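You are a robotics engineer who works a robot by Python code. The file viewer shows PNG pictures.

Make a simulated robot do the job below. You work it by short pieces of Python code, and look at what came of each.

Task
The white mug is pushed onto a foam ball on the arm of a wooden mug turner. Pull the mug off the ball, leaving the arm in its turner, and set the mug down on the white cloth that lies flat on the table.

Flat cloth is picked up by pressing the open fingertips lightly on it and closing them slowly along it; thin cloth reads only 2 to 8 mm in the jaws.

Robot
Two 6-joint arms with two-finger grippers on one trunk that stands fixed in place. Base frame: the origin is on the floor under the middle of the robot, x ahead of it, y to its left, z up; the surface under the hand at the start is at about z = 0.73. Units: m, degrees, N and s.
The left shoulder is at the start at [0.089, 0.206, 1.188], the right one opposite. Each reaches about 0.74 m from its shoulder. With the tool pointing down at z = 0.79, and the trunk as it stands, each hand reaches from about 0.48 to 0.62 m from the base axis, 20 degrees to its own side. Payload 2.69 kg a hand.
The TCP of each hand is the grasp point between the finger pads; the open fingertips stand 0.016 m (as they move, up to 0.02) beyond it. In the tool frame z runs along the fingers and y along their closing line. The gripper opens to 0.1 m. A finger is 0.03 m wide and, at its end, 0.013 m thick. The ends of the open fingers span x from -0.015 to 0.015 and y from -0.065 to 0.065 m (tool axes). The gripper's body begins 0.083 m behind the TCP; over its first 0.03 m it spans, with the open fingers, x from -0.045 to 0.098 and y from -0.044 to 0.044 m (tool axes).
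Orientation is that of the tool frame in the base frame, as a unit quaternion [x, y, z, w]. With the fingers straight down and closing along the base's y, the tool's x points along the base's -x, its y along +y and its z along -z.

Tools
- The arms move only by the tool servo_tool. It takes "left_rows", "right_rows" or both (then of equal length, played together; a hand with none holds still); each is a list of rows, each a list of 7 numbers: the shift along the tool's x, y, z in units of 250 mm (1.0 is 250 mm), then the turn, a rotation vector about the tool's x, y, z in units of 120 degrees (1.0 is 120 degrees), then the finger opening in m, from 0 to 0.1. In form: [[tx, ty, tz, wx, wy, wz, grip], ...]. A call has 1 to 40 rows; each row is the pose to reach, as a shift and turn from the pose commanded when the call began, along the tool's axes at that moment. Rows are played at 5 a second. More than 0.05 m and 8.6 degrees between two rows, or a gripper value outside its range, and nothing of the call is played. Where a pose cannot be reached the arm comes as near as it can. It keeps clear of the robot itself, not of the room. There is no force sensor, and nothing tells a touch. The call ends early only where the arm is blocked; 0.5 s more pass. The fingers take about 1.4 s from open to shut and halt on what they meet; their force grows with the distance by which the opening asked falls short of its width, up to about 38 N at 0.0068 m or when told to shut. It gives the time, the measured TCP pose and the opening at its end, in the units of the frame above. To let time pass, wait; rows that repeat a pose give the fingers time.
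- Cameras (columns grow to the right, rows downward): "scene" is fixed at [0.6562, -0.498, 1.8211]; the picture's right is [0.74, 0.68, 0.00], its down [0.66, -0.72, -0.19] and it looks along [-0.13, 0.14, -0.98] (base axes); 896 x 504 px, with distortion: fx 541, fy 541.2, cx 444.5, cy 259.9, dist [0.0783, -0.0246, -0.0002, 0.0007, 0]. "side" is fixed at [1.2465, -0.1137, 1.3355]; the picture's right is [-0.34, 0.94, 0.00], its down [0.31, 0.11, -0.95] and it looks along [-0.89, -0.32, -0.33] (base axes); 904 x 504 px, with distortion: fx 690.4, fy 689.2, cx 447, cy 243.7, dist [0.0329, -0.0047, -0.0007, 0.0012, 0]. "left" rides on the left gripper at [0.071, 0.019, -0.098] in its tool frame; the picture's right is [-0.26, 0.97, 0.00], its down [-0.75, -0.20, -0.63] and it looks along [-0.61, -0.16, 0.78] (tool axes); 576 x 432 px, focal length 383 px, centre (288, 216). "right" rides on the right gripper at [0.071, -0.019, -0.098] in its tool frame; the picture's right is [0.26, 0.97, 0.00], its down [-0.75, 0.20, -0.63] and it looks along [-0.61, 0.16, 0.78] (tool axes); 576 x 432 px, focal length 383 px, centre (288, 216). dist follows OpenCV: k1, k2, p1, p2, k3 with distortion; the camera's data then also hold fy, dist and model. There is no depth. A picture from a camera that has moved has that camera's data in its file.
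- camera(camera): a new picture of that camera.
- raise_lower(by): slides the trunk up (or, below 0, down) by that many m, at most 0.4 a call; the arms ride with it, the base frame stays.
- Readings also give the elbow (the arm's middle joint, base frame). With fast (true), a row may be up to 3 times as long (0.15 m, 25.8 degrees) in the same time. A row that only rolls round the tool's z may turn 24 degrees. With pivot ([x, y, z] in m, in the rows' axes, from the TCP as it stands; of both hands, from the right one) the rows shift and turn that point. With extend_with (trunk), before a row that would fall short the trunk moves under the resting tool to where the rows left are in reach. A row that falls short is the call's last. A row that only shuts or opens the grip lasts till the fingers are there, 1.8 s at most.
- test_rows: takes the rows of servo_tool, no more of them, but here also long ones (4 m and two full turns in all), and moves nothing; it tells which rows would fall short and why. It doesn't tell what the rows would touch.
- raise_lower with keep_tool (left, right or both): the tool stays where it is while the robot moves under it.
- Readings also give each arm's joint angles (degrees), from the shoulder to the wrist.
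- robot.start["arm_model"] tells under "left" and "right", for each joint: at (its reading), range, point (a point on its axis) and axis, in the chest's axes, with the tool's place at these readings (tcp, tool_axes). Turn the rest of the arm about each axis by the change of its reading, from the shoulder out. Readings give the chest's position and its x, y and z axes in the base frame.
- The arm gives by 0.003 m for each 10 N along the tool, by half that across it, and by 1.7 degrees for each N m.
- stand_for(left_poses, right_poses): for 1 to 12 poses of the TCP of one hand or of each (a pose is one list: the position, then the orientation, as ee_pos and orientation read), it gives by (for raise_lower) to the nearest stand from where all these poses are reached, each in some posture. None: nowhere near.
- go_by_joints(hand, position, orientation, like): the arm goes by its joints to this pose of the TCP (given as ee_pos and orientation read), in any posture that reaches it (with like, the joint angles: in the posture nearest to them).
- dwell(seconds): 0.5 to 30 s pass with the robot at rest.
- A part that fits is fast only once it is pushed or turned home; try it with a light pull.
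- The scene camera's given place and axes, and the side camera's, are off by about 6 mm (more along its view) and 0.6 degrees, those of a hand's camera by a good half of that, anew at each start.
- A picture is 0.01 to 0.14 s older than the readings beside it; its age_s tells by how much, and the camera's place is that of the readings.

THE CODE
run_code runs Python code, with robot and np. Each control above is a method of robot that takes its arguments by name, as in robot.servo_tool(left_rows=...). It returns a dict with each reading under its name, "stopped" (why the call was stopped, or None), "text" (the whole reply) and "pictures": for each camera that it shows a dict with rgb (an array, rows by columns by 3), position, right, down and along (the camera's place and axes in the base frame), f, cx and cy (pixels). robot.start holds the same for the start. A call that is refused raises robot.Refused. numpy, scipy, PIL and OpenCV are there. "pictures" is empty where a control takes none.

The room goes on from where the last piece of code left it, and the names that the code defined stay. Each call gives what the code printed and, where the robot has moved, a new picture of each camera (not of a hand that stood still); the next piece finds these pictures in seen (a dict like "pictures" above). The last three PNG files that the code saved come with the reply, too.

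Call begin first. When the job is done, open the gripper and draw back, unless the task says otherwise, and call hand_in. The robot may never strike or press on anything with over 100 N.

Request:
begin()

```text
The code runs in /workdir/runs/start0.
clock: 0.0
left_ee_pos: [0.5217, -0.0774, 1.0691]
left_orientation: [0.0, 1.0, 0.0, 0.0]
left_width: 0.1001
left_joint angles: [98.7, -5.2, 0.0, 19.8, -159.6, 109.8, -149.3]
left_elbow: [0.3511, 0.0821, 1.2208]
right_ee_pos: [0.2491, -0.2895, 1.1055]
right_orientation: [0.0, 1.0, 0.001, 0.0]
right_width: 0.1001
right_joint angles: [17.3, 119.3, 0.0, 128.8, -56.3, 85.5, -141.8]
right_elbow: [0.0845, -0.4605, 1.3112]
trunk travel left (down, up): [-0.725, 0.215]
chest position: [-0.0008, 0.0001, 1.1668]
chest axes: [[1.0, 0.0002, -0.0001], [-0.0002, 1.0, 0.0002], [0.0001, -0.0002, 1.0]]
at 0 s; pictures: scene, right, left, side
```

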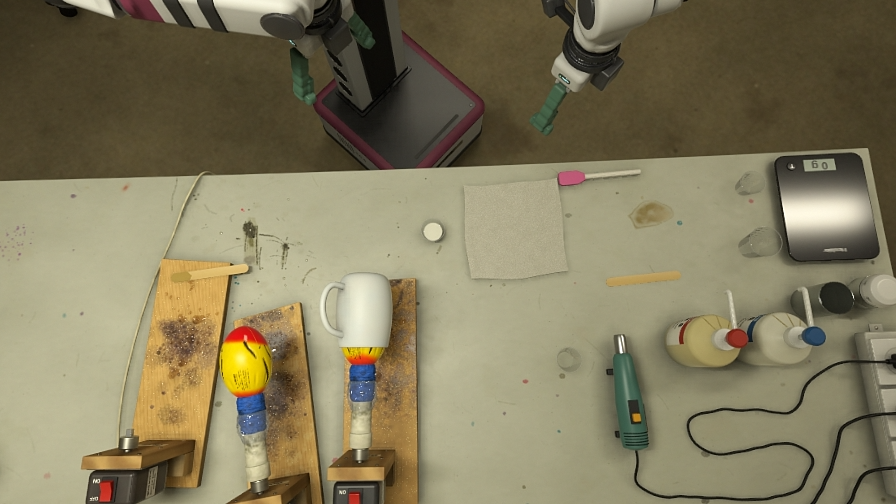

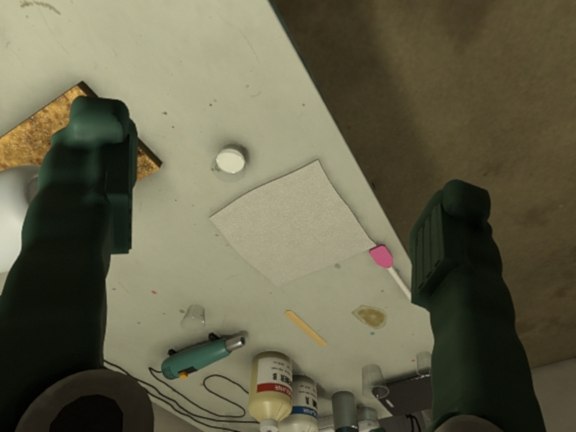

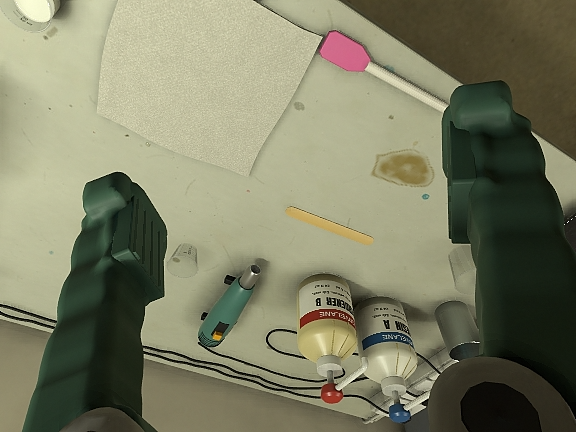

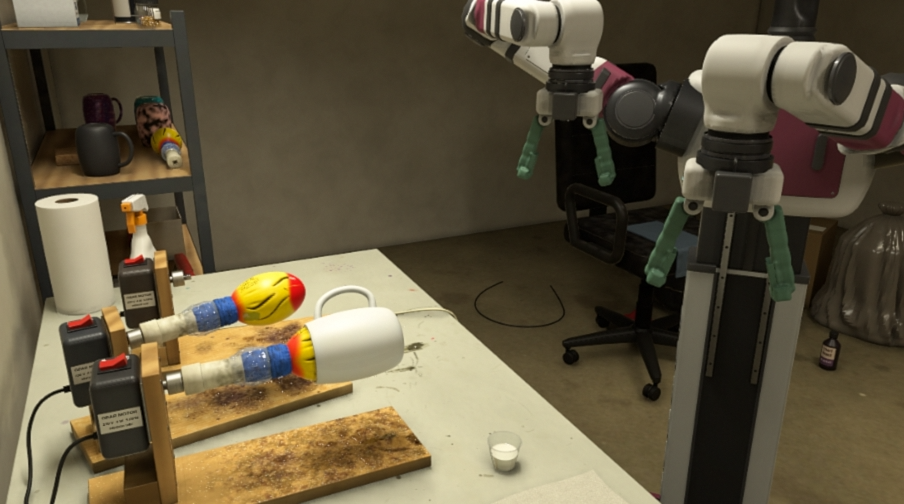

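```python
import numpy as np, cv2, json
from PIL import Image
S=robot.start
print(S.keys())
for k,v in S.items():
    if k not in('pictures',): print(k, v)
for c,p in S['pictures'].items():
    print(c,{k:(v if k!='rgb' else v.shape) for k,v in p.items()})
def crop(p,x0,y0,x1,y1,s,name):
    im=p['rgb'] if isinstance(p,dict) else p
    im=np.asarray(im)[y0:y1,x0:x1]
    im=cv2.resize(im,None,fx=s,fy=s,interpolation=cv2.INTER_CUBIC)
    Image.fromarray(im).save(name)
crop(S['pictures']['scene'],280,240,460,504,4,'a.png')
crop(S['pictures']['side'],50,240,480,504,3,'b.png')
```

```text
dict_keys(['stopped', 'text', 'clock', 'left_ee_pos', 'left_orientation', 'left_width', 'left_joint angles', 'left_elbow', 'right_ee_pos', 'right_orientation', 'right_width', 'right_joint angles', 'right_elbow', 'trunk travel left (down, up)', 'chest position', 'chest axes', 'pictures', 'arm_model'])
stopped None
text clock: 0.0
left_ee_pos: [0.5217, -0.0774, 1.0691]
left_orientation: [0.0, 1.0, 0.0, 0.0]
left_width: 0.1001
left_joint angles: [98.7, -5.2, 0.0, 19.8, -159.6, 109.8, -149.3]
left_elbow: [0.3511, 0.0821, 1.2208]
right_ee_pos: [0.2491, -0.2895, 1.1055]
right_orientation: [0.0, 1.0, 0.001, 0.0]
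right_width: 0.1001
right_joint angles: [17.3, 119.3, 0.0, 128.8, -56.3, 85.5, -141.8]
right_elbow: [0.0845, -0.4605, 1.3112]
trunk travel left (down, up): [-0.725, 0.215]
chest position: [-0.0008, 0.0001, 1.1668]
chest axes: [[1.0, 0.0002, -0.0001], [-0.0002, 1.0, 0.0002], [0.0001, -0.0002, 1.0]]
clock 0.0
left_ee_pos [0.5217, -0.0774, 1.0691]
left_orientation [0.0, 1.0, 0.0, 0.0]
left_width 0.1001
left_joint angles [98.7, -5.2, 0.0, 19.8, -159.6, 109.8, -149.3]
left_elbow [0.3511, 0.0821, 1.2208]
right_ee_pos [0.2491, -0.2895, 1.1055]
right_orientation [0.0, 1.0, 0.001, 0.0]
right_width 0.1001
right_joint angles [17.3, 119.3, 0.0, 128.8, -56.3, 85.5, -141.8]
right_elbow [0.0845, -0.4605, 1.3112]
trunk travel left (down, up) [-0.725, 0.215]
chest position [-0.0008, 0.0001, 1.1668]
chest axes [[1.0, 0.0002, -0.0001], [-0.0002, 1.0, 0.0002], [0.0001, -0.0002, 1.0]]
arm_model {'left': {'at': [98.67, -5.21, 0.0, 19.79, -159.59, 109.81, -149.29], 'range': [[-66.0, 170.0], [-23.0, 147.0], [0.0, 0.0], [2.0, 144.0], [-164.0, 164.0], [-115.0, 115.0], [-172.0, 172.0]], 'point': [[0.0698, 0.1482, 0.0], [0.0886, 0.206, 0.0209], [0.1675, 0.1711, 0.0227], [0.3474, 0.0814, 0.0529], [0.4207, 0.0491, 0.0541], [0.5211, -0.0767, 0.1084], [0.5211, -0.0767, 0.0534]], 'axis': [[0.0, -0.9554, -0.2953], [-0.1508, -0.292, 0.9445], [0.0, 0.0, 0.0], [-0.3766, -0.8664, -0.328], [-0.809, 0.4801, -0.3392], [0.5104, 0.8599, -0.0001], [-0.0002, 0.0003, 1.0]], 'slides': [False, False, False, False, False, False, False], 'tcp': [0.5212, -0.0768, -0.0966], 'tool_axes': [[-1.0, -0.0003, -0.0002], [-0.0003, 1.0, -0.0003], [0.0002, -0.0003, -1.0]]}, 'right': {'at': [17.34, 119.34, 0.0, 128.79, -56.28, 85.45, -141.82], 'range': [[-66.0, 170.0], [-23.0, 147.0], [0.0, 0.0], [2.0, 144.0], [-164.0, 164.0], [-115.0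, 115.0], [-172.0, 172.0]], 'point': [[0.0698, -0.1478, 0.0001], [0.0755, -0.2118, 0.0009], [0.0701, -0.2872, 0.0424], [0.0837, -0.4609, 0.1471], [0.1578, -0.4317, 0.1564], [0.248, -0.2883, 0.1437], [0.248, -0.2883, 0.0887]], 'axis': [[0.0, -0.9553, 0.2957], [-0.9545, -0.0882, -0.2849], [0.0, 0.0, 0.0], [-0.2916, 0.477, 0.8291], [0.7833, 0.6165, -0.0792], [-0.6185, 0.7858, -0.0001], [0.0001, -0.0001, -1.0]], 'slides': [False, False, False, False, False, False, False], 'tcp': [0.248, -0.2883, -0.0613], 'tool_axes': [[-1.0, -0.0004, -0.0001], [-0.0004, 1.0, -0.0001], [0.0001, -0.0001, -1.0]]}}
scene {'position': array([ 0.6562, -0.498 ,  1.8211]), 'right': array([0.7359, 0.6771, 0.    ]), 'down': array([ 0.6649, -0.7226, -0.1889]), 'along': array([-0.1279,  0.139 , -0.982 ]), 'f': 541.0, 'cx': 444.5, 'cy': 259.9, 'fy': 541.2, 'dist': array([ 0.0783, -0.0246, -0.0002,  0.0007,  0.    ]), 'model': 'radial', 'age_s': 0.112, 'rgb': (504, 896, 3)}
right {'position': array([ 0.1779, -0.3081,  1.2038]), 'right': array([-2.596e-01,  9.657e-01, -1.000e-04]), 'down': array([0.7502, 0.2016, 0.6297]), 'along': array([ 0.6081,  0.1634, -0.7768]), 'f': 383.0, 'cx': 288.0, 'cy': 216.0, 'age_s': 0.089, 'rgb': (432, 576, 3)}
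left {'position': array([ 0.4496, -0.0583,  1.1692]), 'right': array([ 2.564e-01,  9.666e-01, -6.000e-04]), 'down': array([ 0.7512, -0.1989,  0.6293]), 'along': array([ 0.6081, -0.1618, -0.7772]), 'f': 383.0, 'cx': 288.0, 'cy': 216.0, 'age_s': 0.099, 'rgb': (432, 576, 3)}
side {'position': array([ 1.2465, -0.1137,  1.3355]), 'right': array([-0.3411,  0.94  ,  0.    ]), 'down': array([ 0.3071,  0.1115, -0.9451]), 'along': array([-0.8884, -0.3224, -0.3267]), 'f': 690.4, 'cx': 447.0, 'cy': 243.7, 'fy': 689.2, 'dist': array([ 0.0329, -0.0047, -0.0007,  0.0012,  0.    ]), 'model': 'radial', 'age_s': 0.088, 'rgb': (504, 904, 3)}
at 0 s; pictures: a.png, b.png
```

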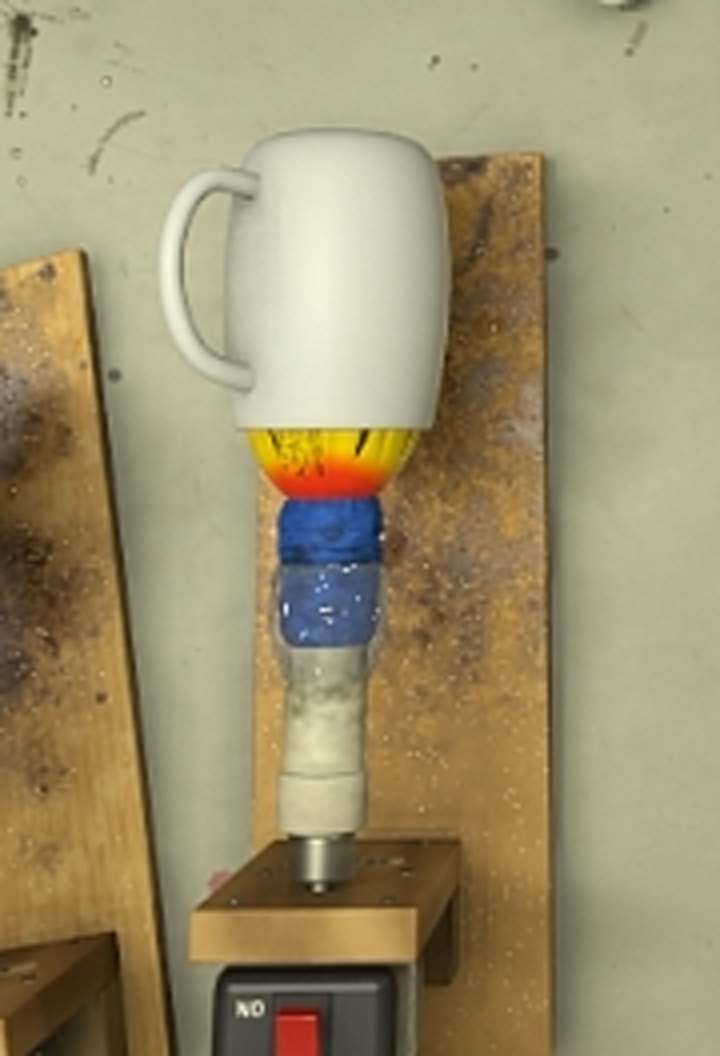

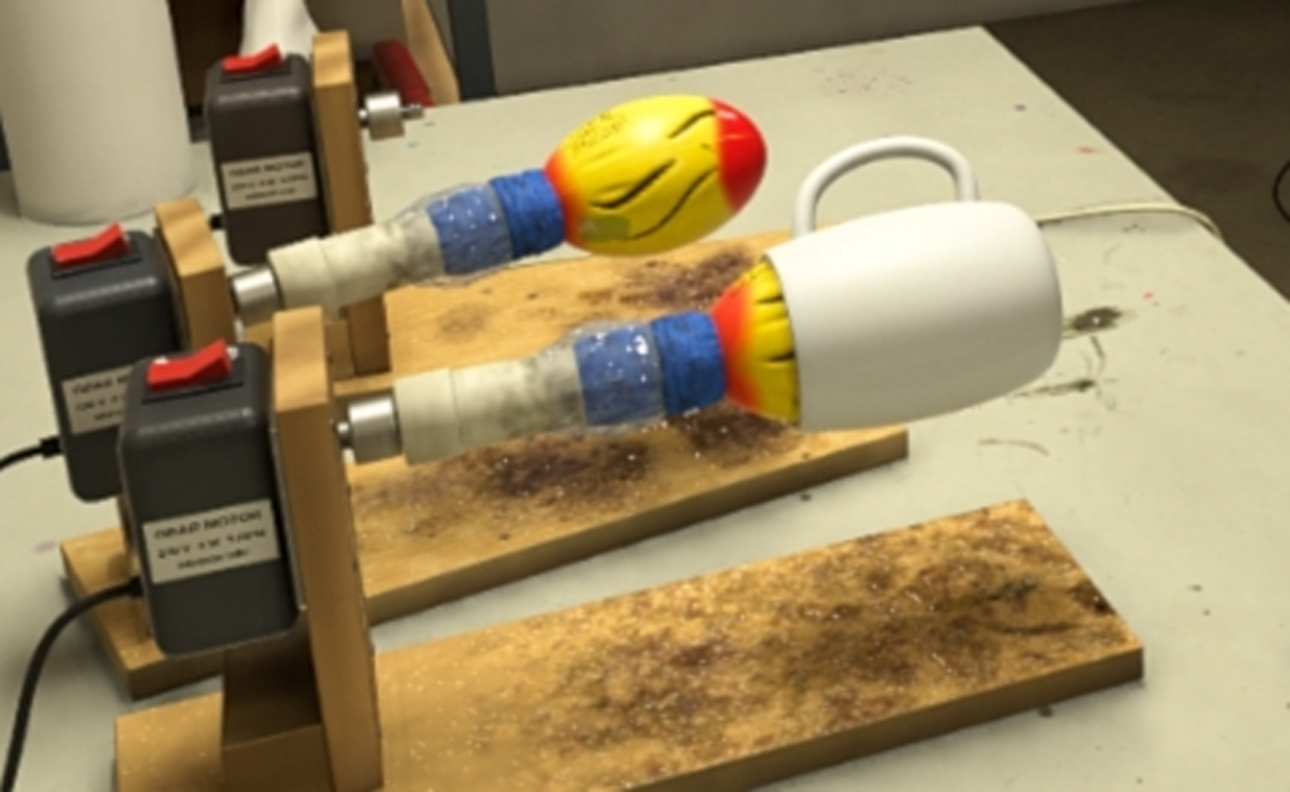

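```python
from scipy.spatial.transform import Rotation as Rot
def K(p): return np.array([[p['f'],0,p['cx']],[0,p.get('fy',p['f']),p['cy']],[0,0,1.]])
def D(p): return np.array(p.get('dist',np.zeros(5)),float)
def Rm(p): return np.array([p['right'],p['down'],p['along']],float)
def ray(p,u,v):
    n=cv2.undistortPoints(np.array([[[u,v]]],float),K(p),D(p))[0,0]
    d=Rm(p).T@np.array([n[0],n[1],1.]); return np.array(p['position'],float),d/np.linalg.norm(d)
def onz(p,u,v,z):
    o,d=ray(p,u,v); return o+d*(z-o[2])/d[2]
def proj(p,X):
    X=np.atleast_2d(X).astype(float); c=(X-np.array(p['position']))@Rm(p).T
    uv,_=cv2.projectPoints(c,np.zeros(3),np.zeros(3),K(p),D(p)); return uv[:,0,:]
def tri(*obs):
    A=np.zeros((3,3));b=np.zeros(3);R=[]
    for p,u,v in obs:
        o,d=ray(p,u,v);M=np.eye(3)-np.outer(d,d);A+=M;b+=M@o;R.append((o,M))
    X=np.linalg.solve(A,b);return X,[round(float(np.linalg.norm(M@(X-o))),4) for o,M in R]
np.set_printoptions(precision=4,suppress=True)
P0=S['pictures'];sc=P0['scene'];sd=P0['side']
def A(u,v): return (sc,280+u/4,240+v/4)
def B(u,v): return (sd,50+u/3,240+v/3)
print('board corner',tri(A(543,153),B(1141,647)))
print('shaft',tri(A(318,888),B(343,432)))
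print('sleeve start',tri(A(321,833),B(398,420)))
print('blue start',tri(A(326,647),B(580,382)))
print('blue mid',tri(A(329,565),B(660,368)))
print('ball neck',tri(A(331,497),B(718,355)))
print('rim ctr',tri(A(334,428),B(785,340)))
print('mug base',tri(A(342,130),B(1045,285)))
print('handle top',tri(A(172,275),B(890,145)))
print('handle attach1',tri(A(250,378),B(803,235)))
print('handle attach2',tri(A(255,185),B(966,200)))
print('upright top corners',tri(A(415,908),B(328,402)),tri(A(190,910),B(322,310)),tri(A(415,962),B(277,410)),tri(A(190,962),B(273,313)))
print('cup',tri((sc,433,232),(sd,505,455)))
for uv in [(464,185),(557,179),(568,270),(471,278),(515,228)]: print('cloth',onz(sc,*uv,0.73))
print('table edge',onz(sc,0,181,.73),onz(sc,868,149,.73))
print('ball2',tri((sc,246,361),(sd,269,298)))
```

```text
board corner (array([ 0.4986, -0.4113,  0.7478]), [0.0016, 0.0016])
shaft (array([ 0.6575, -0.7023,  0.8906]), [0.0024, 0.0024])
sleeve start (array([ 0.6437, -0.6862,  0.8917]), [0.0025, 0.0025])
blue start (array([ 0.5942, -0.6327,  0.8934]), [0.003, 0.003])
blue mid (array([ 0.5719, -0.6081,  0.893 ]), [0.0034, 0.0034])
ball neck (array([ 0.5539, -0.5888,  0.8938]), [0.0021, 0.0021])
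rim ctr (array([ 0.5349, -0.567 ,  0.8955]), [0.0027, 0.0027])
mug base (array([ 0.4504, -0.4756,  0.8986]), [0.0005, 0.0005])
handle top (array([ 0.4516, -0.5595,  0.9572]), [0.0064, 0.0064])
handle attach1 (array([ 0.5009, -0.5738,  0.9308]), [0.0016, 0.0016])
handle attach2 (array([ 0.4479, -0.5167,  0.9345]), [0.001, 0.001])
upright top corners (array([ 0.6905, -0.6742,  0.9278]), [0.002, 0.002]) (array([ 0.6267, -0.7336,  0.9263]), [0.0018, 0.0018]) (array([ 0.7035, -0.6874,  0.9289]), [0.0026, 0.0026]) (array([ 0.6403, -0.746 ,  0.9294]), [0.0015, 0.0015])
cup (array([ 0.4584, -0.3167,  0.7448]), [0.0023, 0.0023])
cloth [ 0.4356 -0.1976  0.73  ]
cloth [ 0.5709 -0.056   0.73  ]
cloth [ 0.7134 -0.1886  0.73  ]
cloth [ 0.5793 -0.3346  0.73  ]
cloth [ 0.5761 -0.195   0.73  ]
table edge [-0.261  -0.8352  0.73  ] [0.9969 0.4155 0.73  ]
ball2 (array([ 0.4099, -0.7138,  0.903 ]), [0.0011, 0.0011])
at 0 s; pictures: none, as the robot has not moved
```

```python
from scipy.optimize import least_squares
AM=S['arm_model']; CH0=np.array(S['chest position'])
def fk(hand,q,chz=None,full=False):
    m=AM[hand]; R=np.eye(3); t=np.zeros(3); pts=[]
    for i in range(7):
        p=np.array(m['point'][i]); pts.append(R@p+t)
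        ax=np.array(m['axis'][i],float)
        if np.linalg.norm(ax)<.5: continue
        Ri=Rot.from_rotvec(ax/np.linalg.norm(ax)*np.radians(q[i]-m['at'][i])).as_matrix()
        t=t+R@(p-Ri@p); R=R@Ri
    off=np.array([CH0[0],CH0[1],CH0[2] if chz is None else chz])
    P=R@np.array(m['tcp'])+t+off; Rt=R@np.array(m['tool_axes']).T
    return (P,Rt,np.array(pts)+off) if full else (P,Rt)
IDX=[0,1,3,4,5,6]
def ik(hand,P,R,chz=None,q0=None,n=30,seed=0):
    m=AM[hand]; lo=np.array(m['range'])[IDX,0]; hi=np.array(m['range'])[IDX,1]; rng=np.random.default_rng(seed); out=[]
    def full(x):
        q=np.zeros(7); q[IDX]=x; return q
    def f(x):
        p,r=fk(hand,full(x),chz); return np.r_[p-P,0.2*Rot.from_matrix(r@R.T).as_rotvec()]
    starts=[np.clip(np.array(q0,float)[IDX],lo+.01,hi-.01)] if q0 is not None else [rng.uniform(lo,hi) for _ in range(n)]
    for x0 in starts:
        s=least_squares(f,x0,bounds=(lo,hi),max_nfev=60)
        e=np.linalg.norm(s.fun)
        if q0 is not None: return full(s.x),e
        if e<1e-3 and not any(np.abs(full(s.x)-o).max()<2 for o in out): out.append(full(s.x))
    return out
print(fk('right',S['right_joint angles']))
crop(sc,305,260,405,375,9,'a.png')
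crop(sd,275,275,415,395,7,'b.png')
```

```text
(array([ 0.247 , -0.2883,  1.1053]), array([[-1.    , -0.0002, -0.0012],
       [-0.0002,  1.    , -0.0003],
       [ 0.0012, -0.0003, -1.    ]]))
at 0 s; pictures: a.png, b.png
```

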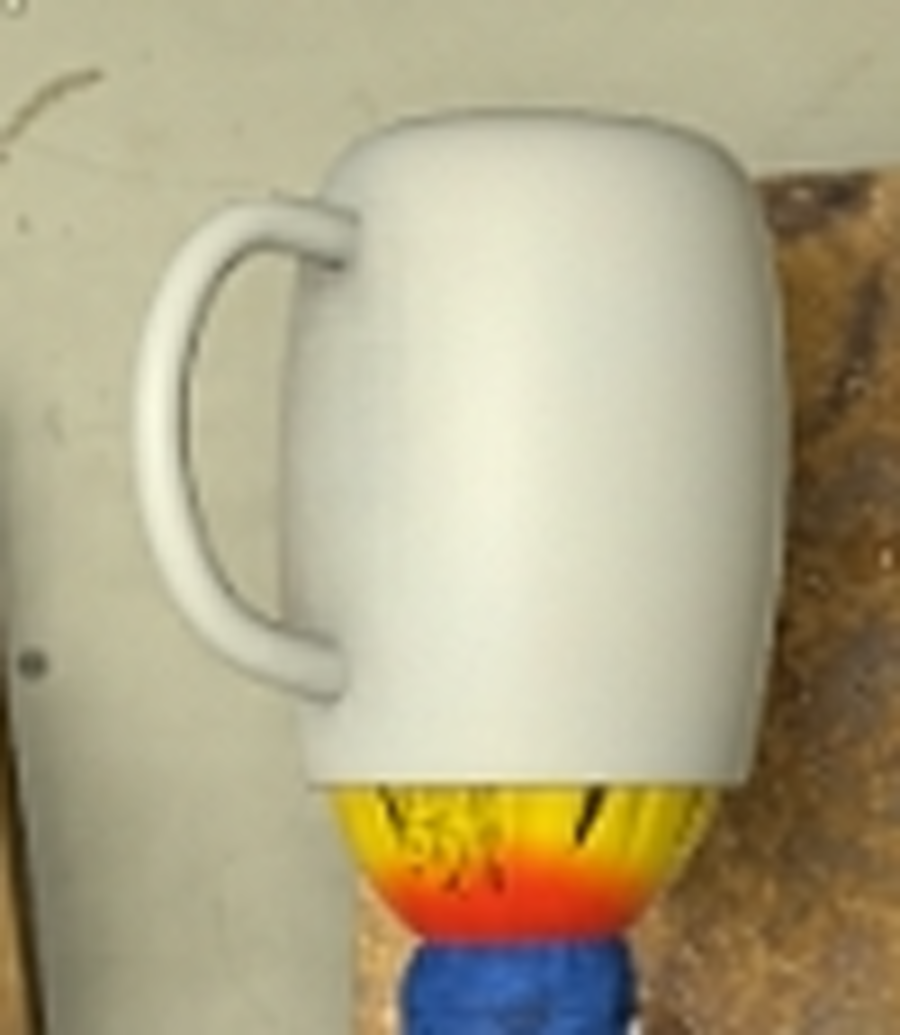

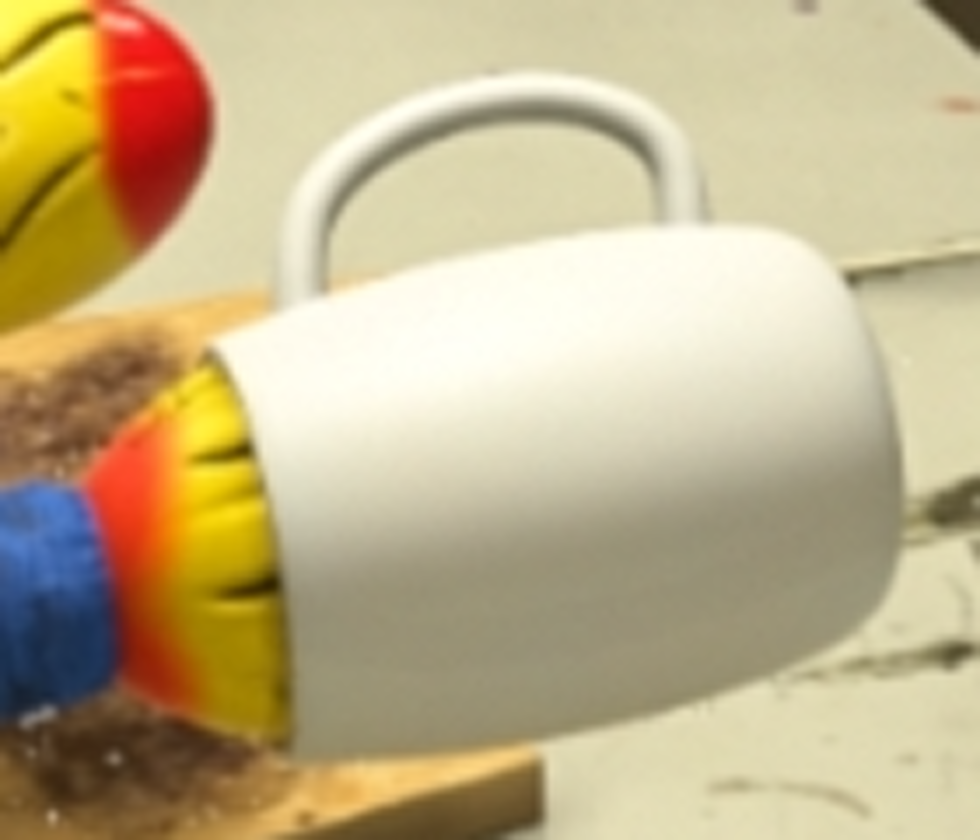

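```python
def C(p,x0,y0,s,pts): return [(p,x0+(u+.5)/s-.5,y0+(v+.5)/s-.5) for u,v in pts]
sil0=C(sc,305,260,9,[(305,780),(296,700),(283,600),(279,500),(282,400),(292,300),(325,190),(370,135),(748,775),(766,680),(781,580),(790,460),(786,350),(773,250),(748,180),(700,130),(530,108)])+\
 C(sd,275,275,7,[(215,344),(275,315),(400,270),(500,245),(600,230),(700,225),(780,232),(830,265),(870,340),(900,450),(900,540),(880,610),(800,668),(700,705),(600,732),(500,748),(400,757),(300,758)])
rim0=C(sc,305,260,9,[(310,787),(420,785),(530,784),(640,783),(745,783)])+C(sd,275,275,7,[(212,352),(245,420),(272,520),(290,640),(293,750)])
han0=C(sc,305,260,9,[(345,240),(260,222),(190,290),(160,420),(185,560),(250,640),(335,668)])+C(sd,275,275,7,[(300,295),(315,200),(400,130),(540,95),(650,125),(682,210)])
def frame(x):
    o=np.array(x[:3]); a=np.array([np.cos(x[3])*np.cos(x[4]),np.sin(x[3])*np.cos(x[4]),np.sin(x[4])])
    n=np.cross([0,0,1.],a); n/=np.linalg.norm(n); u=np.cross(a,n); return o,a,n,u
def prof(x):
    L,rr,rm,sm,rb,f=x[5:11]
    s=np.linspace(0,L-f,40); r=np.where(s<sm,rm-(rm-rr)*((sm-s)/sm)**2,rm-(rm-rb)*((s-sm)/(L-f-sm))**2)
    t=np.linspace(0,np.pi/2,10)[1:]
    return np.r_[s,L-f+f*np.sin(t)],np.r_[r,rb-f+f*np.cos(t)]
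TH=np.linspace(0,2*np.pi,181)
def circ(x,s,r):
    o,a,n,u=frame(x); return o+np.outer(np.ones_like(TH)*s,a)+r*(np.outer(np.cos(TH),n)+np.outer(np.sin(TH),u))
def sres(x,obs,rimonly=False):
    o,a,n,u=frame(x); s,r=prof(x); out=[]
    for p,uu,vv in obs:
        c,d=ray(p,uu,vv)
        pts=np.vstack([circ(x,0,r[0])]) if rimonly else None
        if rimonly:
            w=pts-c; dist=np.linalg.norm(w-np.outer(w@d,d),axis=1); out.append(dist.min()); continue
        t=np.linspace(-.12,.12,481)+(o+.06*a-c)@d; X=c+np.outer(t,d)-o; ss=X@a; rr=np.linalg.norm(X-np.outer(ss,a),axis=1)
        ri=np.interp(ss,s,r); g=np.gradient(r,s); gi=np.interp(ss,s,g)
        dd=np.maximum((rr-ri)/np.sqrt(1+np.minimum(gi**2,9)),np.maximum(-ss,ss-s[-1])); out.append(dd.min())
    return np.array(out)
x0=np.array([.535,-.567,.895,np.arctan2(.738,-.674),0.01,.122,.042,.0475,.06,.042,.012])
fit=least_squares(lambda x:np.r_[sres(x,sil0),sres(x,rim0,True)],x0,x_scale=[1,1,1,10,10,1,1,1,3,1,1],diff_step=None,max_nfev=40)
xm=fit.x; print(xm,np.degrees(xm[3:5]),fit.fun*1000)
o,a,n,u=frame(xm); print(o,a,n,u)
for ang in range(30,62,3):
    h=np.cos(np.radians(ang))*u+np.sin(np.radians(ang))*n; m=np.cross(a,h); rs=[]
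    for p,uu,vv in han0:
        c,d=ray(p,uu,vv); X=c+d*((o-c)@m)/(d@m)-o; rs.append((round(X@a,3),round(X@h,3)))
    print(ang,[tuple(map(float,r)) for r in (rs[0],rs[3],rs[6],rs[7],rs[9],rs[10],rs[12])])
```

```text
[ 0.5358 -0.568   0.8958  2.3308  0.0171  0.1209  0.0404  0.048   0.0698
  0.0401  0.0071] [133.5477   0.9811] [ 1.0936  0.2541  0.4249  0.0056 -0.6232 -0.4571 -0.9201 -1.3227 -0.238
 -0.4815 -0.1818 -0.0682 -0.5929  0.0179 -0.7365 -0.3488  0.7729 -1.213
 -0.2358  0.49    0.435  -0.0169  0.5521  0.7264  0.2689  0.6163  1.0218
  0.5665  0.3488  1.1698  0.0342  0.3091  0.1155 -0.2389 -0.9869  0.7213
  0.272   0.6531  0.4232  1.1652  0.4164  0.2641  0.6307  0.5762  1.1663]
[ 0.5358 -0.568   0.8958] [-0.6889  0.7247  0.0171] [-0.7248 -0.689   0.    ] [ 0.0118 -0.0124  0.9999]
30 [(0.096, 0.056), (0.06, 0.103), (0.019, 0.056), (0.021, 0.046), (0.046, 0.074), (0.075, 0.076), (0.098, 0.049)]
33 [(0.097, 0.053), (0.061, 0.097), (0.02, 0.053), (0.021, 0.046), (0.047, 0.075), (0.076, 0.077), (0.099, 0.049)]
36 [(0.097, 0.05), (0.062, 0.093), (0.02, 0.05), (0.022, 0.047), (0.048, 0.076), (0.077, 0.078), (0.1, 0.049)]
39 [(0.097, 0.048), (0.062, 0.089), (0.02, 0.048), (0.022, 0.047), (0.048, 0.077), (0.078, 0.079), (0.1, 0.05)]
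42 [(0.098, 0.046), (0.063, 0.085), (0.02, 0.046), (0.022, 0.048), (0.049, 0.078), (0.079, 0.08), (0.101, 0.051)]
45 [(0.098, 0.044), (0.063, 0.082), (0.02, 0.044), (0.023, 0.049), (0.05, 0.079), (0.08, 0.082), (0.102, 0.051)]
48 [(0.099, 0.043), (0.064, 0.08), (0.02, 0.043), (0.023, 0.05), (0.051, 0.081), (0.081, 0.083), (0.103, 0.053)]
51 [(0.099, 0.041), (0.064, 0.078), (0.02, 0.042), (0.024, 0.051), (0.052, 0.083), (0.082, 0.085), (0.104, 0.054)]
54 [(0.099, 0.04), (0.064, 0.076), (0.02, 0.041), (0.025, 0.052), (0.053, 0.086), (0.083, 0.088), (0.104, 0.055)]
57 [(0.099, 0.039), (0.065, 0.074), (0.02, 0.04), (0.025, 0.054), (0.054, 0.088), (0.085, 0.091), (0.105, 0.057)]
60 [(0.1, 0.038), (0.065, 0.073), (0.021, 0.039), (0.026, 0.056), (0.056, 0.092), (0.086, 0.094), (0.106, 0.059)]
at 0 s; pictures: none, as the robot has not moved
```

```python
crop(sd,630,140,820,320,5,'a.png')
crop(sd,500,70,640,200,6,'b.png')
def Rtool(x,z):
    z=np.array(z,float);z/=np.linalg.norm(z);x=np.array(x,float);x=x-z*(x@z);x/=np.linalg.norm(x);return np.c_[x,np.cross(z,x),z]
hd=np.cos(np.radians(45))*u+np.sin(np.radians(45))*n
Rg=Rtool(-a,-hd); Pg=o+0.05*a+0.008*hd
print(Pg,Rg)
for chz in [1.167,1.10,1.0,0.9]:
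    print('chz',chz)
    for nm,P,R in [('pre',Pg+.1*hd,Rg),('g',Pg,Rg),('pull',Pg+.13*a,Rg)]:
        print(nm,[np.round(q).tolist() for q in ik('right',P,R,chz,n=12)])
```

```text
[ 0.4973 -0.5357  0.9024] [[ 0.6889 -0.5209  0.5042]
 [-0.7247 -0.4784  0.4959]
 [-0.0171 -0.707  -0.707 ]]
chz 1.167
pre []
g []
pull [[-6.0, 70.0, 0.0, 73.0, -63.0, 63.0, 13.0], [-10.0, 81.0, 0.0, 100.0, 115.0, -49.0, -142.0]]
chz 1.1
pre []
g [[39.0, 67.0, 0.0, 43.0, 94.0, -90.0, -159.0]]
pull [[-11.0, 82.0, 0.0, 79.0, -51.0, 60.0, 16.0], [-15.0, 101.0, 0.0, 101.0, 138.0, -43.0, -150.0]]
chz 1.0
pre []
g [[49.0, 73.0, 0.0, 46.0, 94.0, -99.0, -150.0]]
pull []
chz 0.9
pre []
g []
pull []
at 0 s; pictures: a.png, b.png
```

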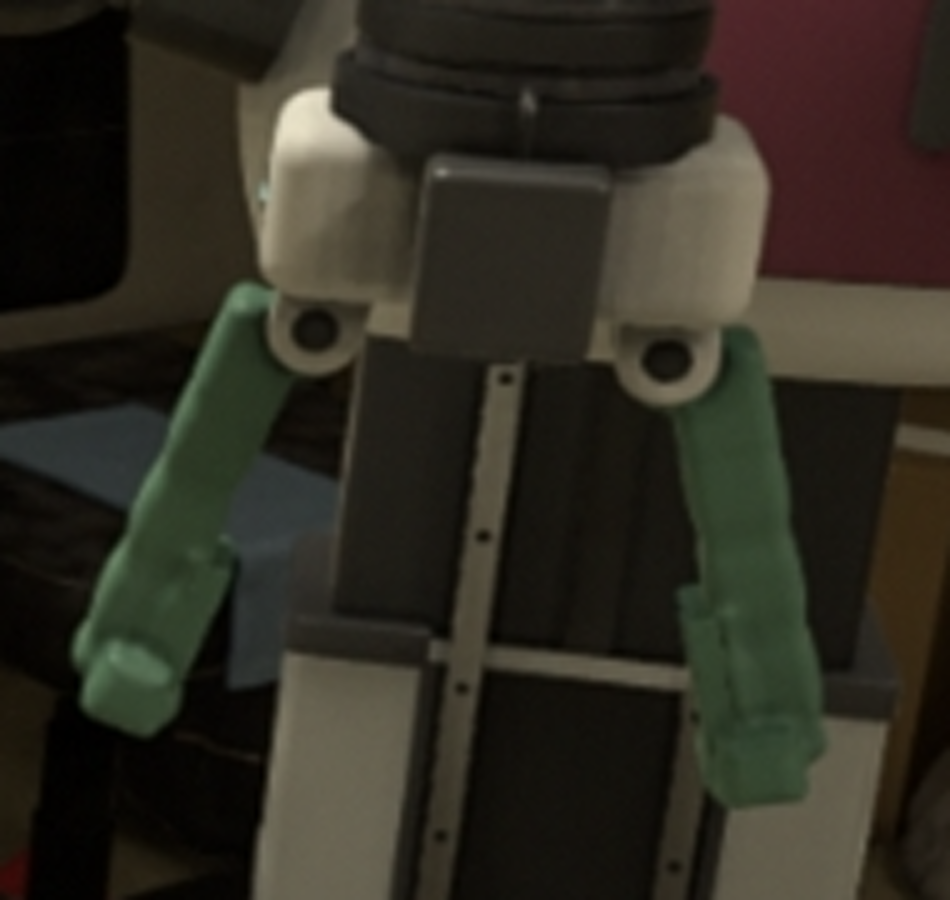

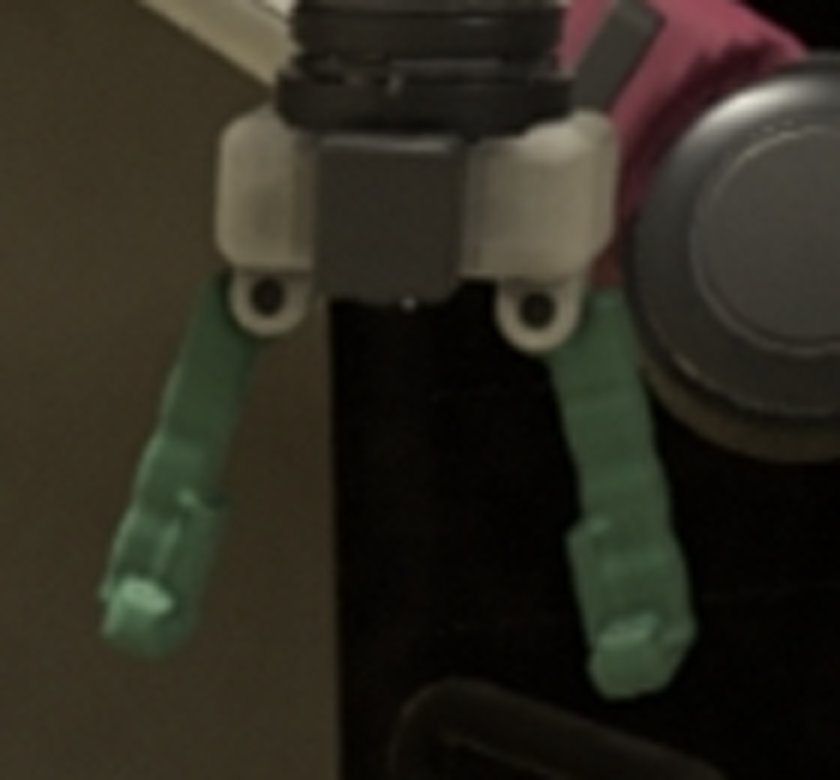

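```python
import time
def rodr(ax,ang):
    Kx=np.array([[0,-ax[2],ax[1]],[ax[2],0,-ax[0]],[-ax[1],ax[0],0]])
    return np.eye(3)+np.sin(ang)[:,None,None]*Kx+(1-np.cos(ang))[:,None,None]*(Kx@Kx)
def fkb(hand,Q,chz):
    m=AM[hand];N=len(Q);R=np.tile(np.eye(3),(N,1,1));t=np.zeros((N,3));ps=[];axs=[]
    for j,i in enumerate(IDX):
        p=np.array(m['point'][i]);ax=np.array(m['axis'][i]);ax=ax/np.linalg.norm(ax)
        ps.append(R@p+t);axs.append(R@ax)
        Ri=rodr(ax,np.radians(Q[:,j]-m['at'][i])); t=t+np.einsum('nij,nj->ni',R,p-Ri@p);R=R@Ri
    off=np.array([CH0[0]+.001,CH0[1],chz])
    return R@np.array(m['tcp'])+t+off,R@np.array(m['tool_axes']).T,np.stack(ps,1)+off,np.stack(axs,1)
def ikb(hand,P,R,chz,Q=None,N=80,it=40):
    m=AM[hand]; lo=np.array(m['range'])[IDX,0]; hi=np.array(m['range'])[IDX,1]
    single=Q is not None
    Q=np.random.default_rng(0).uniform(lo,hi,(N,6)) if Q is None else np.atleast_2d(np.array(Q,float)).copy()
    for k in range(it):
        p,r,ps,axs=fkb(hand,Q,chz)
        e=np.c_[P-p,.25*Rot.from_matrix(R@r.transpose(0,2,1)).as_rotvec()]
        if single and np.linalg.norm(e)<2e-5: break
        J=np.concatenate([np.cross(axs,p[:,None]-ps),.25*axs],2).transpose(0,2,1)
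        lam=1e-5+.05*(e**2).sum(1)
        dq=np.einsum('nji,nj->ni',J,np.linalg.solve(J@J.transpose(0,2,1)+lam[:,None,None]*np.eye(6),e[...,None])[...,0])
        Q=np.clip(Q+np.degrees(np.clip(dq,-.5,.5)),lo,hi)
    err=np.linalg.norm(e,axis=1)
    if single: return Q[0],err[0]
    out=[]
    for q in Q[err<3e-4]:
        if not any(np.abs(q-w).max()<3 for w in out): out.append(q)
    return out
def grasp(s,h,th,phi=45):
    hd=np.cos(np.radians(45))*u+np.sin(np.radians(45))*n
    ap=np.cos(np.radians(phi))*u+np.sin(np.radians(phi))*n
    z=-(np.cos(np.radians(th))*ap+np.sin(np.radians(th))*a)
    return o+s*a+h*hd,Rtool(-a,z)
t0=time.time()
fm=lambda L:[np.round(q).astype(int).tolist() for q in L]
for s_,th in [(.06,0),(.085,0),(.06,10),(.085,10)]:
  for chz in [1.30,1.22,1.167,1.1,1.0]:
    P,R=grasp(s_,.073,th)
    print(s_,th,chz,'pre',fm(ikb('right',P-.04*R[:,2],R,chz)),'g',fm(ikb('right',P,R,chz)),'pull',fm(ikb('right',P+.13*a,R,chz)))
print(time.time()-t0)
```

```text
0.06 0 1.3 pre [] g [] pull [[-9, 60, 60, -63, 64, -5], [-13, 69, 88, 112, -53, -157]]
0.06 0 1.22 pre [] g [] pull [[-17, 74, 73, -51, 60, 3], [-21, 89, 96, 134, -44, -159]]
0.06 0 1.167 pre [[37, 74, 34, 100, -95, -169]] g [[33, 70, 41, 100, -90, -166]] pull [[-27, 87, 80, -35, 54, 0], [-64, 134, 77, -142, -56, 146], [-60, 114, 92, 21, 43, -40]]
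0.06 0 1.1 pre [[41, 79, 39, 101, -100, -162]] g [[34, 76, 48, 104, -93, -157]] pull []
0.06 0 1.0 pre [] g [[53, 79, 41, 95, -106, -152]] pull []
0.085 0 1.3 pre [] g [] pull [[-16, 61, 69, -61, 59, -3], [-19, 71, 96, 113, -47, -155]]
0.085 0 1.22 pre [[26, 68, 14, -76, 92, -17], [17, 74, 52, 112, -83, -166]] g [[27, 64, 16, -78, 87, -16], [18, 69, 54, 107, -80, -164]] pull [[-26, 77, 82, -46, 52, 1], [-29, 96, 101, 144, -36, -166]]
0.085 0 1.167 pre [[24, 73, 24, -72, 94, -8], [16, 81, 57, 117, -84, -160]] g [[23, 69, 27, -74, 89, -6], [16, 76, 61, 112, -80, -158]] pull []
0.085 0 1.1 pre [[28, 79, 26, -73, 99, -2], [20, 87, 58, 121, -88, -155]] g [[25, 75, 32, -72, 93, 2], [19, 83, 64, 117, -83, -152]] pull []
0.085 0 1.0 pre [[57, 84, 12, -96, 112, -2], [42, 89, 51, 111, -104, -147]] g [[42, 81, 27, -81, 105, 7], [33, 88, 60, 115, -95, -144]] pull []
0.06 10 1.3 pre [] g [[37, 57, 13, 95, -73, 168]] pull [[-18, 61, 72, -61, 47, -2], [-21, 69, 100, 101, -36, -147]]
0.06 10 1.22 pre [[14, 69, 32, -66, 76, -9], [7, 77, 64, 115, -66, -161]] g [[19, 64, 27, -71, 74, -11], [13, 70, 61, 106, -66, -160]] pull [[-28, 78, 85, -45, 39, 1], [-32, 98, 105, 141, -22, -163]]
0.06 10 1.167 pre [[12, 75, 38, -63, 78, -2], [6, 85, 67, 121, -66, -157]] g [[17, 70, 35, -69, 76, -2], [11, 77, 67, 111, -66, -154]] pull []
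0.06 10 1.1 pre [[15, 82, 39, -61, 83, 4], [8, 93, 67, 126, -70, -154]] g [[19, 77, 40, -68, 80, 5], [13, 86, 70, 116, -69, -149]] pull []
0.06 10 1.0 pre [[37, 87, 30, -75, 97, 9], [26, 97, 62, 120, -85, -145], [-59, 126, 43, 24, 78, -16]] g [[34, 83, 35, -75, 92, 11], [25, 92, 66, 116, -81, -142], [-63, 129, 49, 31, 71, -20]] pull []
0.085 10 1.3 pre [[8, 61, 32, -64, 70, -16], [3, 68, 64, 111, -60, -166]] g [[16, 56, 23, -69, 69, -20], [9, 61, 59, 103, -61, -167]] pull [[-23, 61, 79, -60, 42, 0], [-27, 71, 107, 97, -31, -142]]
0.085 10 1.22 pre [[1, 72, 47, -58, 69, -4], [-4, 82, 75, 122, -56, -159]] g [[8, 66, 43, -65, 68, -4], [3, 74, 74, 110, -58, -155]] pull [[-37, 82, 94, -37, 31, -3], [-64, 115, 114, 69, 24, -90]]
0.085 10 1.167 pre [[-1, 80, 52, -52, 69, 1], [-7, 92, 77, 133, -56, -159]] g [[6, 73, 50, -62, 69, 3], [1, 83, 78, 118, -57, -151]] pull []
0.085 10 1.1 pre [[-3, 89, 54, -45, 72, 6], [-10, 105, 74, 146, -58, -161], [-61, 134, 52, -148, -67, 163], [-56, 118, 67, 21, 57, -27]] g [[6, 82, 53, -57, 72, 9], [0, 94, 79, 128, -58, -150]] pull []
0.085 10 1.0 pre [[11, 96, 46, -50, 86, 13], [-3, 114, 66, 150, -70, -156], [-30, 114, 53, -7, 72, -3]] g [[16, 90, 50, -58, 83, 16], [7, 104, 74, 134, -68, -146], [-43, 119, 60, 8, 63, -11]] pull []
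3.0685441493988037
at 0 s; pictures: none, as the robot has not moved
```

```python
def place(s,h,th,psi,c=(.576,-.195),zb=.731,L=.121):
    d=np.array([np.cos(np.radians(psi)),np.sin(np.radians(psi)),0]); up=np.array([0,0,1.])
    z=np.cos(np.radians(th))*d+np.sin(np.radians(th))*up
    return np.array([c[0],c[1],zb+L-s])-h*d,Rtool(up,z)
for s_,th in [(.075,0)]:
  for psi in [-45,-30,-15,0,20,45]:
    for chz in [1.22,1.15,1.1,1.0,.9]:
      P,R=place(s_,.073,th,psi)
      L_=ikb('right',P,R,chz)
      print(s_,th,psi,chz,[(np.round(q).astype(int).tolist(),np.round(fkb('right',q[None],chz)[2][0,2],2).tolist()) for q in L_])
```

```text
0.075 0 -45 1.22 []
0.075 0 -45 1.15 [([35, -17, 6, -117, -82, -41], [0.24, -0.11, 0.93])]
0.075 0 -45 1.1 [([20, -21, 42, -121, -70, -62], [0.18, -0.1, 0.85])]
0.075 0 -45 1.0 []
0.075 0 -45 0.9 []
0.075 0 -30 1.22 []
0.075 0 -30 1.15 [([8, -14, 50, -135, -51, -49], [0.13, -0.14, 0.88])]
0.075 0 -30 1.1 [([3, -18, 67, -132, -42, -61], [0.11, -0.12, 0.83])]
0.075 0 -30 1.0 []
0.075 0 -30 0.9 []
0.075 0 -15 1.22 [([10, -3, 36, -155, -48, -20], [0.15, -0.19, 0.94]), ([7, -16, 53, 30, 39, 139], [0.13, -0.13, 0.95])]
0.075 0 -15 1.15 [([-1, -6, 68, -149, -29, -34], [0.09, -0.18, 0.86]), ([-4, -21, 87, 48, 16, 112], [0.08, -0.11, 0.88])]
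0.075 0 -15 1.1 [([-5, -10, 81, -140, -20, -48], [0.07, -0.16, 0.82]), ([-8, -15, 105, 112, 11, 53], [0.06, -0.14, 0.82])]
0.075 0 -15 1.0 [([-6, -13, 121, 151, 25, 13], [0.07, -0.15, 0.72])]
0.075 0 -15 0.9 [([4, -12, 135, 157, 48, 3], [0.12, -0.15, 0.62])]
0.075 0 0 1.22 [([4, -9, 53, 3, 33, 169], [0.12, -0.17, 0.94])]
0.075 0 0 1.15 [([-7, -4, 96, 91, -3, 85], [0.06, -0.19, 0.86]), ([-7, -1, 96, 108, -2, 71], [0.06, -0.21, 0.86])]
0.075 0 0 1.1 [([-6, -15, 89, -27, 7, -167], [0.07, -0.14, 0.82]), ([-8, -15, 104, 31, -8, 135], [0.06, -0.14, 0.82])]
0.075 0 0 1.0 [([-5, -23, 121, 7, -27, 151], [0.08, -0.1, 0.73])]
0.075 0 0 0.9 []
0.075 0 20 1.22 [([8, 16, 52, 149, -40, 42], [0.14, -0.29, 0.95]), ([10, 4, 35, -24, 49, -159], [0.15, -0.23, 0.94])]
0.075 0 20 1.15 [([-3, 15, 90, 112, -21, 82], [0.08, -0.29, 0.87]), ([0, 5, 65, -39, 33, -140], [0.1, -0.24, 0.86])]
0.075 0 20 1.1 [([-5, 11, 105, 75, -21, 117], [0.07, -0.27, 0.82]), ([-3, 7, 78, -52, 26, -124], [0.08, -0.25, 0.81])]
0.075 0 20 1.0 [([-3, 19, 98, -87, 19, -73], [0.08, -0.3, 0.73]), ([-4, 8, 122, 40, -32, 153], [0.08, -0.25, 0.71])]
0.075 0 20 0.9 [([6, 45, 119, -139, 26, 9], [0.12, -0.41, 0.7])]
0.075 0 45 1.22 []
0.075 0 45 1.15 [([20, 20, 27, -46, 70, -133], [0.2, -0.3, 0.91]), ([16, 29, 55, 129, -58, 72], [0.18, -0.34, 0.92])]
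0.075 0 45 1.1 [([13, 23, 50, -50, 60, -118], [0.16, -0.32, 0.85]), ([10, 32, 77, 123, -49, 87], [0.15, -0.36, 0.87])]
0.075 0 45 1.0 [([9, 30, 75, -56, 50, -95], [0.14, -0.36, 0.76]), ([7, 40, 102, 111, -38, 116], [0.13, -0.4, 0.79])]
0.075 0 45 0.9 [([12, 42, 90, -61, 43, -73], [0.16, -0.4, 0.7]), ([9, 51, 117, 98, -31, 144], [0.14, -0.43, 0.73])]
at 0 s; pictures: none, as the robot has not moved
```

```python
lo6=np.array(AM['right']['range'])[IDX,0]; hi6=np.array(AM['right']['range'])[IDX,1]
def track(poses,chz,q,hand='right'):
    out=[]
    for P,R in poses:
        q,e=ikb(hand,P,R,chz,q,it=60); out.append((q,e))
    return out
for s_,th in [(.05,0),(.06,0),(.065,0),(.06,-5)]:
  for chz in [1.16,1.18,1.20,1.22,1.24]:
    P,R=grasp(s_,.073,th)
    poses=[(P-.035*R[:,2],R)]+[(P+d*a,R) for d in np.arange(0,.131,.01)]
    T=track(poses,chz,[30,70,45,100,-90,-165])
    print(s_,th,chz,''.join('.' if e<5e-4 else 'X' for q,e in T),fm([T[0][0],T[1][0],T[-2][0]]))
for psi in [0,5,10,15,20]:
  for chz in [1.24,1.2,1.17,1.14]:
    P,R=place(.06,.073,0,psi,c=(.565,-.185))
    for q in ikb('right',P,R,chz):
        if q[4]<0: print(psi,chz,fm([q]),np.round(fkb('right',q[None],chz)[2][0,2:],3).tolist())
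```

```text
0.05 0 1.16 XX............. [[36, 73, 38, 101, -96, -166], [42, 68, 30, 93, -93, -171], [-21, 102, 91, 150, -48, -165]]
0.05 0 1.18 XXXXXXXXXXXXXXX [[33, 72, 39, 102, -94, -167], [48, 65, 17, 87, -94, -172], [88, 72, 2, 57, -95, -172]]
0.05 0 1.2 XXX............ [[50, 67, 12, 87, -98, -172], [54, 63, 5, 82, -93, -172], [-16, 90, 91, 134, -50, -158]]
0.05 0 1.22 XXXXXXXXXXXXXXX [[51, 66, 7, 84, -94, -172], [48, 62, 11, 87, -93, -172], [79, 68, 2, 65, -92, -172]]
0.05 0 1.24 XXXX........... [[34, 67, 30, 97, -88, -172], [25, 64, 45, 102, -85, -168], [-13, 80, 89, 122, -53, -156]]
0.06 0 1.16 ..............X [[35, 74, 37, 101, -95, -167], [32, 71, 42, 101, -90, -165], [-26, 106, 92, 158, -45, -171]]
0.06 0 1.18 ............... [[37, 72, 32, 98, -94, -171], [34, 69, 38, 99, -89, -168], [-23, 99, 93, 147, -45, -165]]
0.06 0 1.2 XX............. [[39, 70, 26, 95, -93, -172], [38, 66, 28, 94, -90, -172], [-20, 93, 94, 138, -46, -160]]
0.06 0 1.22 XX............. [[38, 68, 26, 95, -91, -172], [39, 64, 25, 93, -88, -172], [-18, 87, 93, 130, -48, -158]]
0.06 0 1.24 XXX............ [[39, 66, 22, 94, -90, -172], [34, 63, 30, 96, -86, -172], [-16, 82, 92, 124, -50, -156]]
0.065 0 1.16 .............XX [[30, 76, 43, 106, -92, -164], [28, 72, 48, 104, -88, -162], [-29, 108, 92, 163, -44, -172]]
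0.065 0 1.18 ..............X [[30, 74, 41, 104, -91, -167], [29, 70, 44, 102, -87, -165], [-25, 101, 94, 150, -44, -167]]
0.065 0 1.2 ............... [[32, 71, 36, 101, -91, -171], [31, 67, 40, 100, -87, -169], [-22, 94, 95, 140, -44, -162]]
0.065 0 1.22 XX............. [[37, 68, 27, 96, -92, -172], [36, 65, 29, 95, -88, -172], [-19, 88, 95, 132, -46, -158]]
0.065 0 1.24 XXX............ [[41, 66, 17, 92, -92, -172], [34, 63, 30, 96, -86, -172], [-17, 83, 94, 125, -48, -157]]
0.06 -5 1.16 XXX............ [[50, 71, 21, 87, -105, -172], [32, 70, 45, 103, -98, -162], [-17, 98, 89, 146, -56, -163]]
0.06 -5 1.18 XXXXXXXXXXXXXXX [[67, 65, 2, 70, -107, -172], [48, 66, 20, 87, -99, -172], [86, 71, 2, 57, -98, -172]]
0.06 -5 1.2 XXXXXXXXXXXXXXX [[58, 64, 10, 80, -107, -172], [51, 62, 11, 85, -100, -172], [82, 69, 2, 60, -96, -172]]
0.06 -5 1.22 XXXX........... [[44, 67, 18, 89, -95, -172], [43, 62, 20, 91, -98, -172], [-12, 83, 88, 128, -59, -158]]
0.06 -5 1.24 XXXXX.......... [[57, 63, 2, 78, -98, -172], [36, 62, 29, 94, -94, -172], [-10, 78, 86, 123, -60, -158]]
0 1.14 [[-10, -14, 102, 53, -6, 114]] [[0.051, -0.144, 0.86], [0.128, -0.145, 0.837], [0.287, -0.185, 0.792], [0.342, -0.185, 0.792]]
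5 1.2 [[-4, 7, 75, 163, -20, 23]] [[0.078, -0.247, 0.913], [0.141, -0.254, 0.864], [0.288, -0.209, 0.792], [0.343, -0.204, 0.792]]
5 1.17 [[-8, 0, 96, 101, -8, 78]] [[0.055, -0.21, 0.882], [0.129, -0.214, 0.852], [0.288, -0.209, 0.792], [0.343, -0.204, 0.792]]
5 1.14 [[-10, -8, 104, 60, -11, 113]] [[0.05, -0.171, 0.855], [0.127, -0.174, 0.833], [0.288, -0.209, 0.792], [0.343, -0.204, 0.792]]
10 1.24 [[3, 10, 56, 163, -34, 24]] [[0.113, -0.261, 0.958], [0.163, -0.271, 0.897], [0.291, -0.233, 0.792], [0.345, -0.224, 0.792]]
10 1.2 [[-4, 9, 78, 148, -20, 40]] [[0.079, -0.26, 0.915], [0.144, -0.268, 0.87], [0.291, -0.233, 0.792], [0.345, -0.224, 0.792]]
10 1.17 [[-8, 4, 96, 101, -12, 83]] [[0.058, -0.231, 0.882], [0.133, -0.235, 0.853], [0.291, -0.233, 0.792], [0.345, -0.224, 0.792]]
10 1.14 [[-9, -2, 104, 68, -14, 111]] [[0.051, -0.201, 0.852], [0.128, -0.204, 0.831], [0.291, -0.233, 0.792], [0.345, -0.224, 0.792]]
15 1.24 [[4, 12, 56, 155, -36, 34]] [[0.119, -0.273, 0.962], [0.17, -0.286, 0.902], [0.296, -0.257, 0.792], [0.35, -0.243, 0.792]]
15 1.2 [[-3, 12, 79, 138, -22, 53]] [[0.083, -0.272, 0.918], [0.15, -0.282, 0.874], [0.296, -0.257, 0.792], [0.35, -0.243, 0.792]]
15 1.17 [[-6, 8, 94, 106, -16, 82]] [[0.064, -0.255, 0.884], [0.139, -0.261, 0.854], [0.296, -0.257, 0.792], [0.35, -0.243, 0.792]]
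15 1.14 [[-8, 4, 103, 77, -17, 108]] [[0.055, -0.232, 0.852], [0.133, -0.236, 0.832], [0.296, -0.257, 0.792], [0.35, -0.243, 0.792]]
20 1.24 [[6, 15, 54, 149, -40, 40]] [[0.129, -0.285, 0.966], [0.18, -0.301, 0.907], [0.304, -0.28, 0.792], [0.355, -0.261, 0.792]]
20 1.2 [[-1, 15, 77, 133, -27, 59]] [[0.092, -0.286, 0.922], [0.158, -0.297, 0.878], [0.304, -0.28, 0.792], [0.355, -0.261, 0.792]]
20 1.17 [[-4, 13, 91, 112, -21, 81]] [[0.074, -0.278, 0.889], [0.147, -0.286, 0.858], [0.304, -0.28, 0.792], [0.355, -0.261, 0.792]]
20 1.14 [[-7, 10, 101, 88, -20, 103]] [[0.063, -0.263, 0.856], [0.14, -0.268, 0.835], [0.304, -0.28, 0.792], [0.355, -0.261, 0.792]]
at 0 s; pictures: none, as the robot has not moved
```

```python
ST={'r':S}
CMD={h:(np.array(S[h+'_ee_pos']),Rot.from_quat(S[h+'_orientation']).as_matrix()) for h in('left','right')}
def meas(h,r=None):
    r=r or ST['r']; return np.array(r[h+'_ee_pos']),Rot.from_quat(r[h+'_orientation']).as_matrix()
def rep(r,h):
    ST['r']=r; P,R=meas(h,r); Pc,Rc=CMD[h]
    print(h,'t',r.get('clock'),'stopped',r['stopped'],'P',P,'dP(tool)',Rc.T@(P-Pc)*1000,'dR',np.degrees(Rot.from_matrix(Rc.T@R).as_rotvec()).round(2),'w',r[h+'_width'],'q',r[h+'_joint angles'],'chz',r.get('chest position'))
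def rows_for(h,poses,grips):
    Pc,Rc=CMD[h]
    if np.isscalar(grips): grips=[grips]*len(poses)
    return [[*map(float,Rc.T@(P-Pc)/.25),*map(float,np.degrees(Rot.from_matrix(Rc.T@R).as_rotvec())/120),float(g)] for (P,R),g in zip(poses,grips)]
def interp(A_,B_,dl=.02,da=5):
    (P0_,R0),(P1,R1)=A_,B_; rv=Rot.from_matrix(R0.T@R1).as_rotvec()
    N=max(1,int(np.ceil(max(np.linalg.norm(P1-P0_)/dl,np.degrees(np.linalg.norm(rv))/da)-1e-6)))
    return [(P0_+(P1-P0_)*k/N,R0@Rot.from_rotvec(rv*k/N).as_matrix()) for k in range(1,N+1)]
def play(h,poses,grips,**kw):
    r=robot.servo_tool(**{h+'_rows':rows_for(h,poses,grips)},**kw)
    if r['stopped'] is None: CMD[h]=poses[-1]
    else: print(r['text']); CMD[h]=meas(h,r)
    rep(r,h); return r
def move(h,P,R,g,dl=.02,da=5,**kw): return play(h,interp(CMD[h],(np.array(P,float),R),dl,da),g,**kw)
def test(h,poses,g=.05): return robot.test_rows(**{h+'_rows':rows_for(h,poses,g)})['text']
def gbj(h,P,R,like=None):
    kw={} if like is None else {'like':[float(v) for v in np.insert(np.array(like,float),2,0)]}
    r=robot.go_by_joints(hand=h,position=[float(v) for v in P],orientation=[float(v) for v in Rot.from_matrix(R).as_quat()],**kw)
    CMD[h]=(np.array(P,float),R) if r['stopped'] is None else meas(h,r)
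    if r['stopped']: print(r['text'])
    rep(r,h); return r
RL=Rtool([-.15,1,-.4],[0,-.4,-1]); PL=np.array([.50,.10,.93])
print(fm(ikb('left',PL,RL,1.167)))
poses=interp(CMD['left'],(PL,RL),.03,6)
print(len(poses),test('left',poses,.1))
q=np.array(S['left_joint angles'])[IDX]
print([ (fm([q])[0],round(e,4)) for q,e in track(poses,1.167,q,'left')])
```

```text
[]
15 left hand would fall short: row 1, 2, 3, 4, 5, 6, 7, 8, 9, 10, 11, 12, 13, 14, 15 (row 1: joint 5 at its end (1 is at the shoulder); short by 0.004 m and 1.0 degrees; another posture of the arm reaches the last pose; with extend_with the robot looks for a place from which the rows are in reach)
[([89, -5, 37, -162, 115, -153], np.float64(0.0095)), ([83, -5, 47, -162, 115, -159], np.float64(0.0296)), ([79, -4, 54, -162, 115, -165], np.float64(0.0421)), ([74, -3, 61, -162, 115, -171], np.float64(0.05)), ([71, -2, 65, -160, 115, -172], np.float64(0.0568)), ([67, 0, 69, -158, 115, -172], np.float64(0.0698)), ([64, 2, 72, -156, 115, -172], np.float64(0.0871)), ([61, 3, 74, -153, 115, -172], np.float64(0.1072)), ([58, 5, 76, -150, 115, -172], np.float64(0.1293)), ([56, 7, 77, -148, 115, -172], np.float64(0.153)), ([54, 9, 78, -145, 115, -172], np.float64(0.1777)), ([51, 11, 79, -142, 115, -172], np.float64(0.2034)), ([49, 13, 80, -140, 115, -172], np.float64(0.2295)), ([47, 14, 81, -137, 115, -172], np.float64(0.256)), ([45, 16, 81, -135, 115, -172], np.float64(0.2826))]
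at 0 s; pictures: scene, side
```

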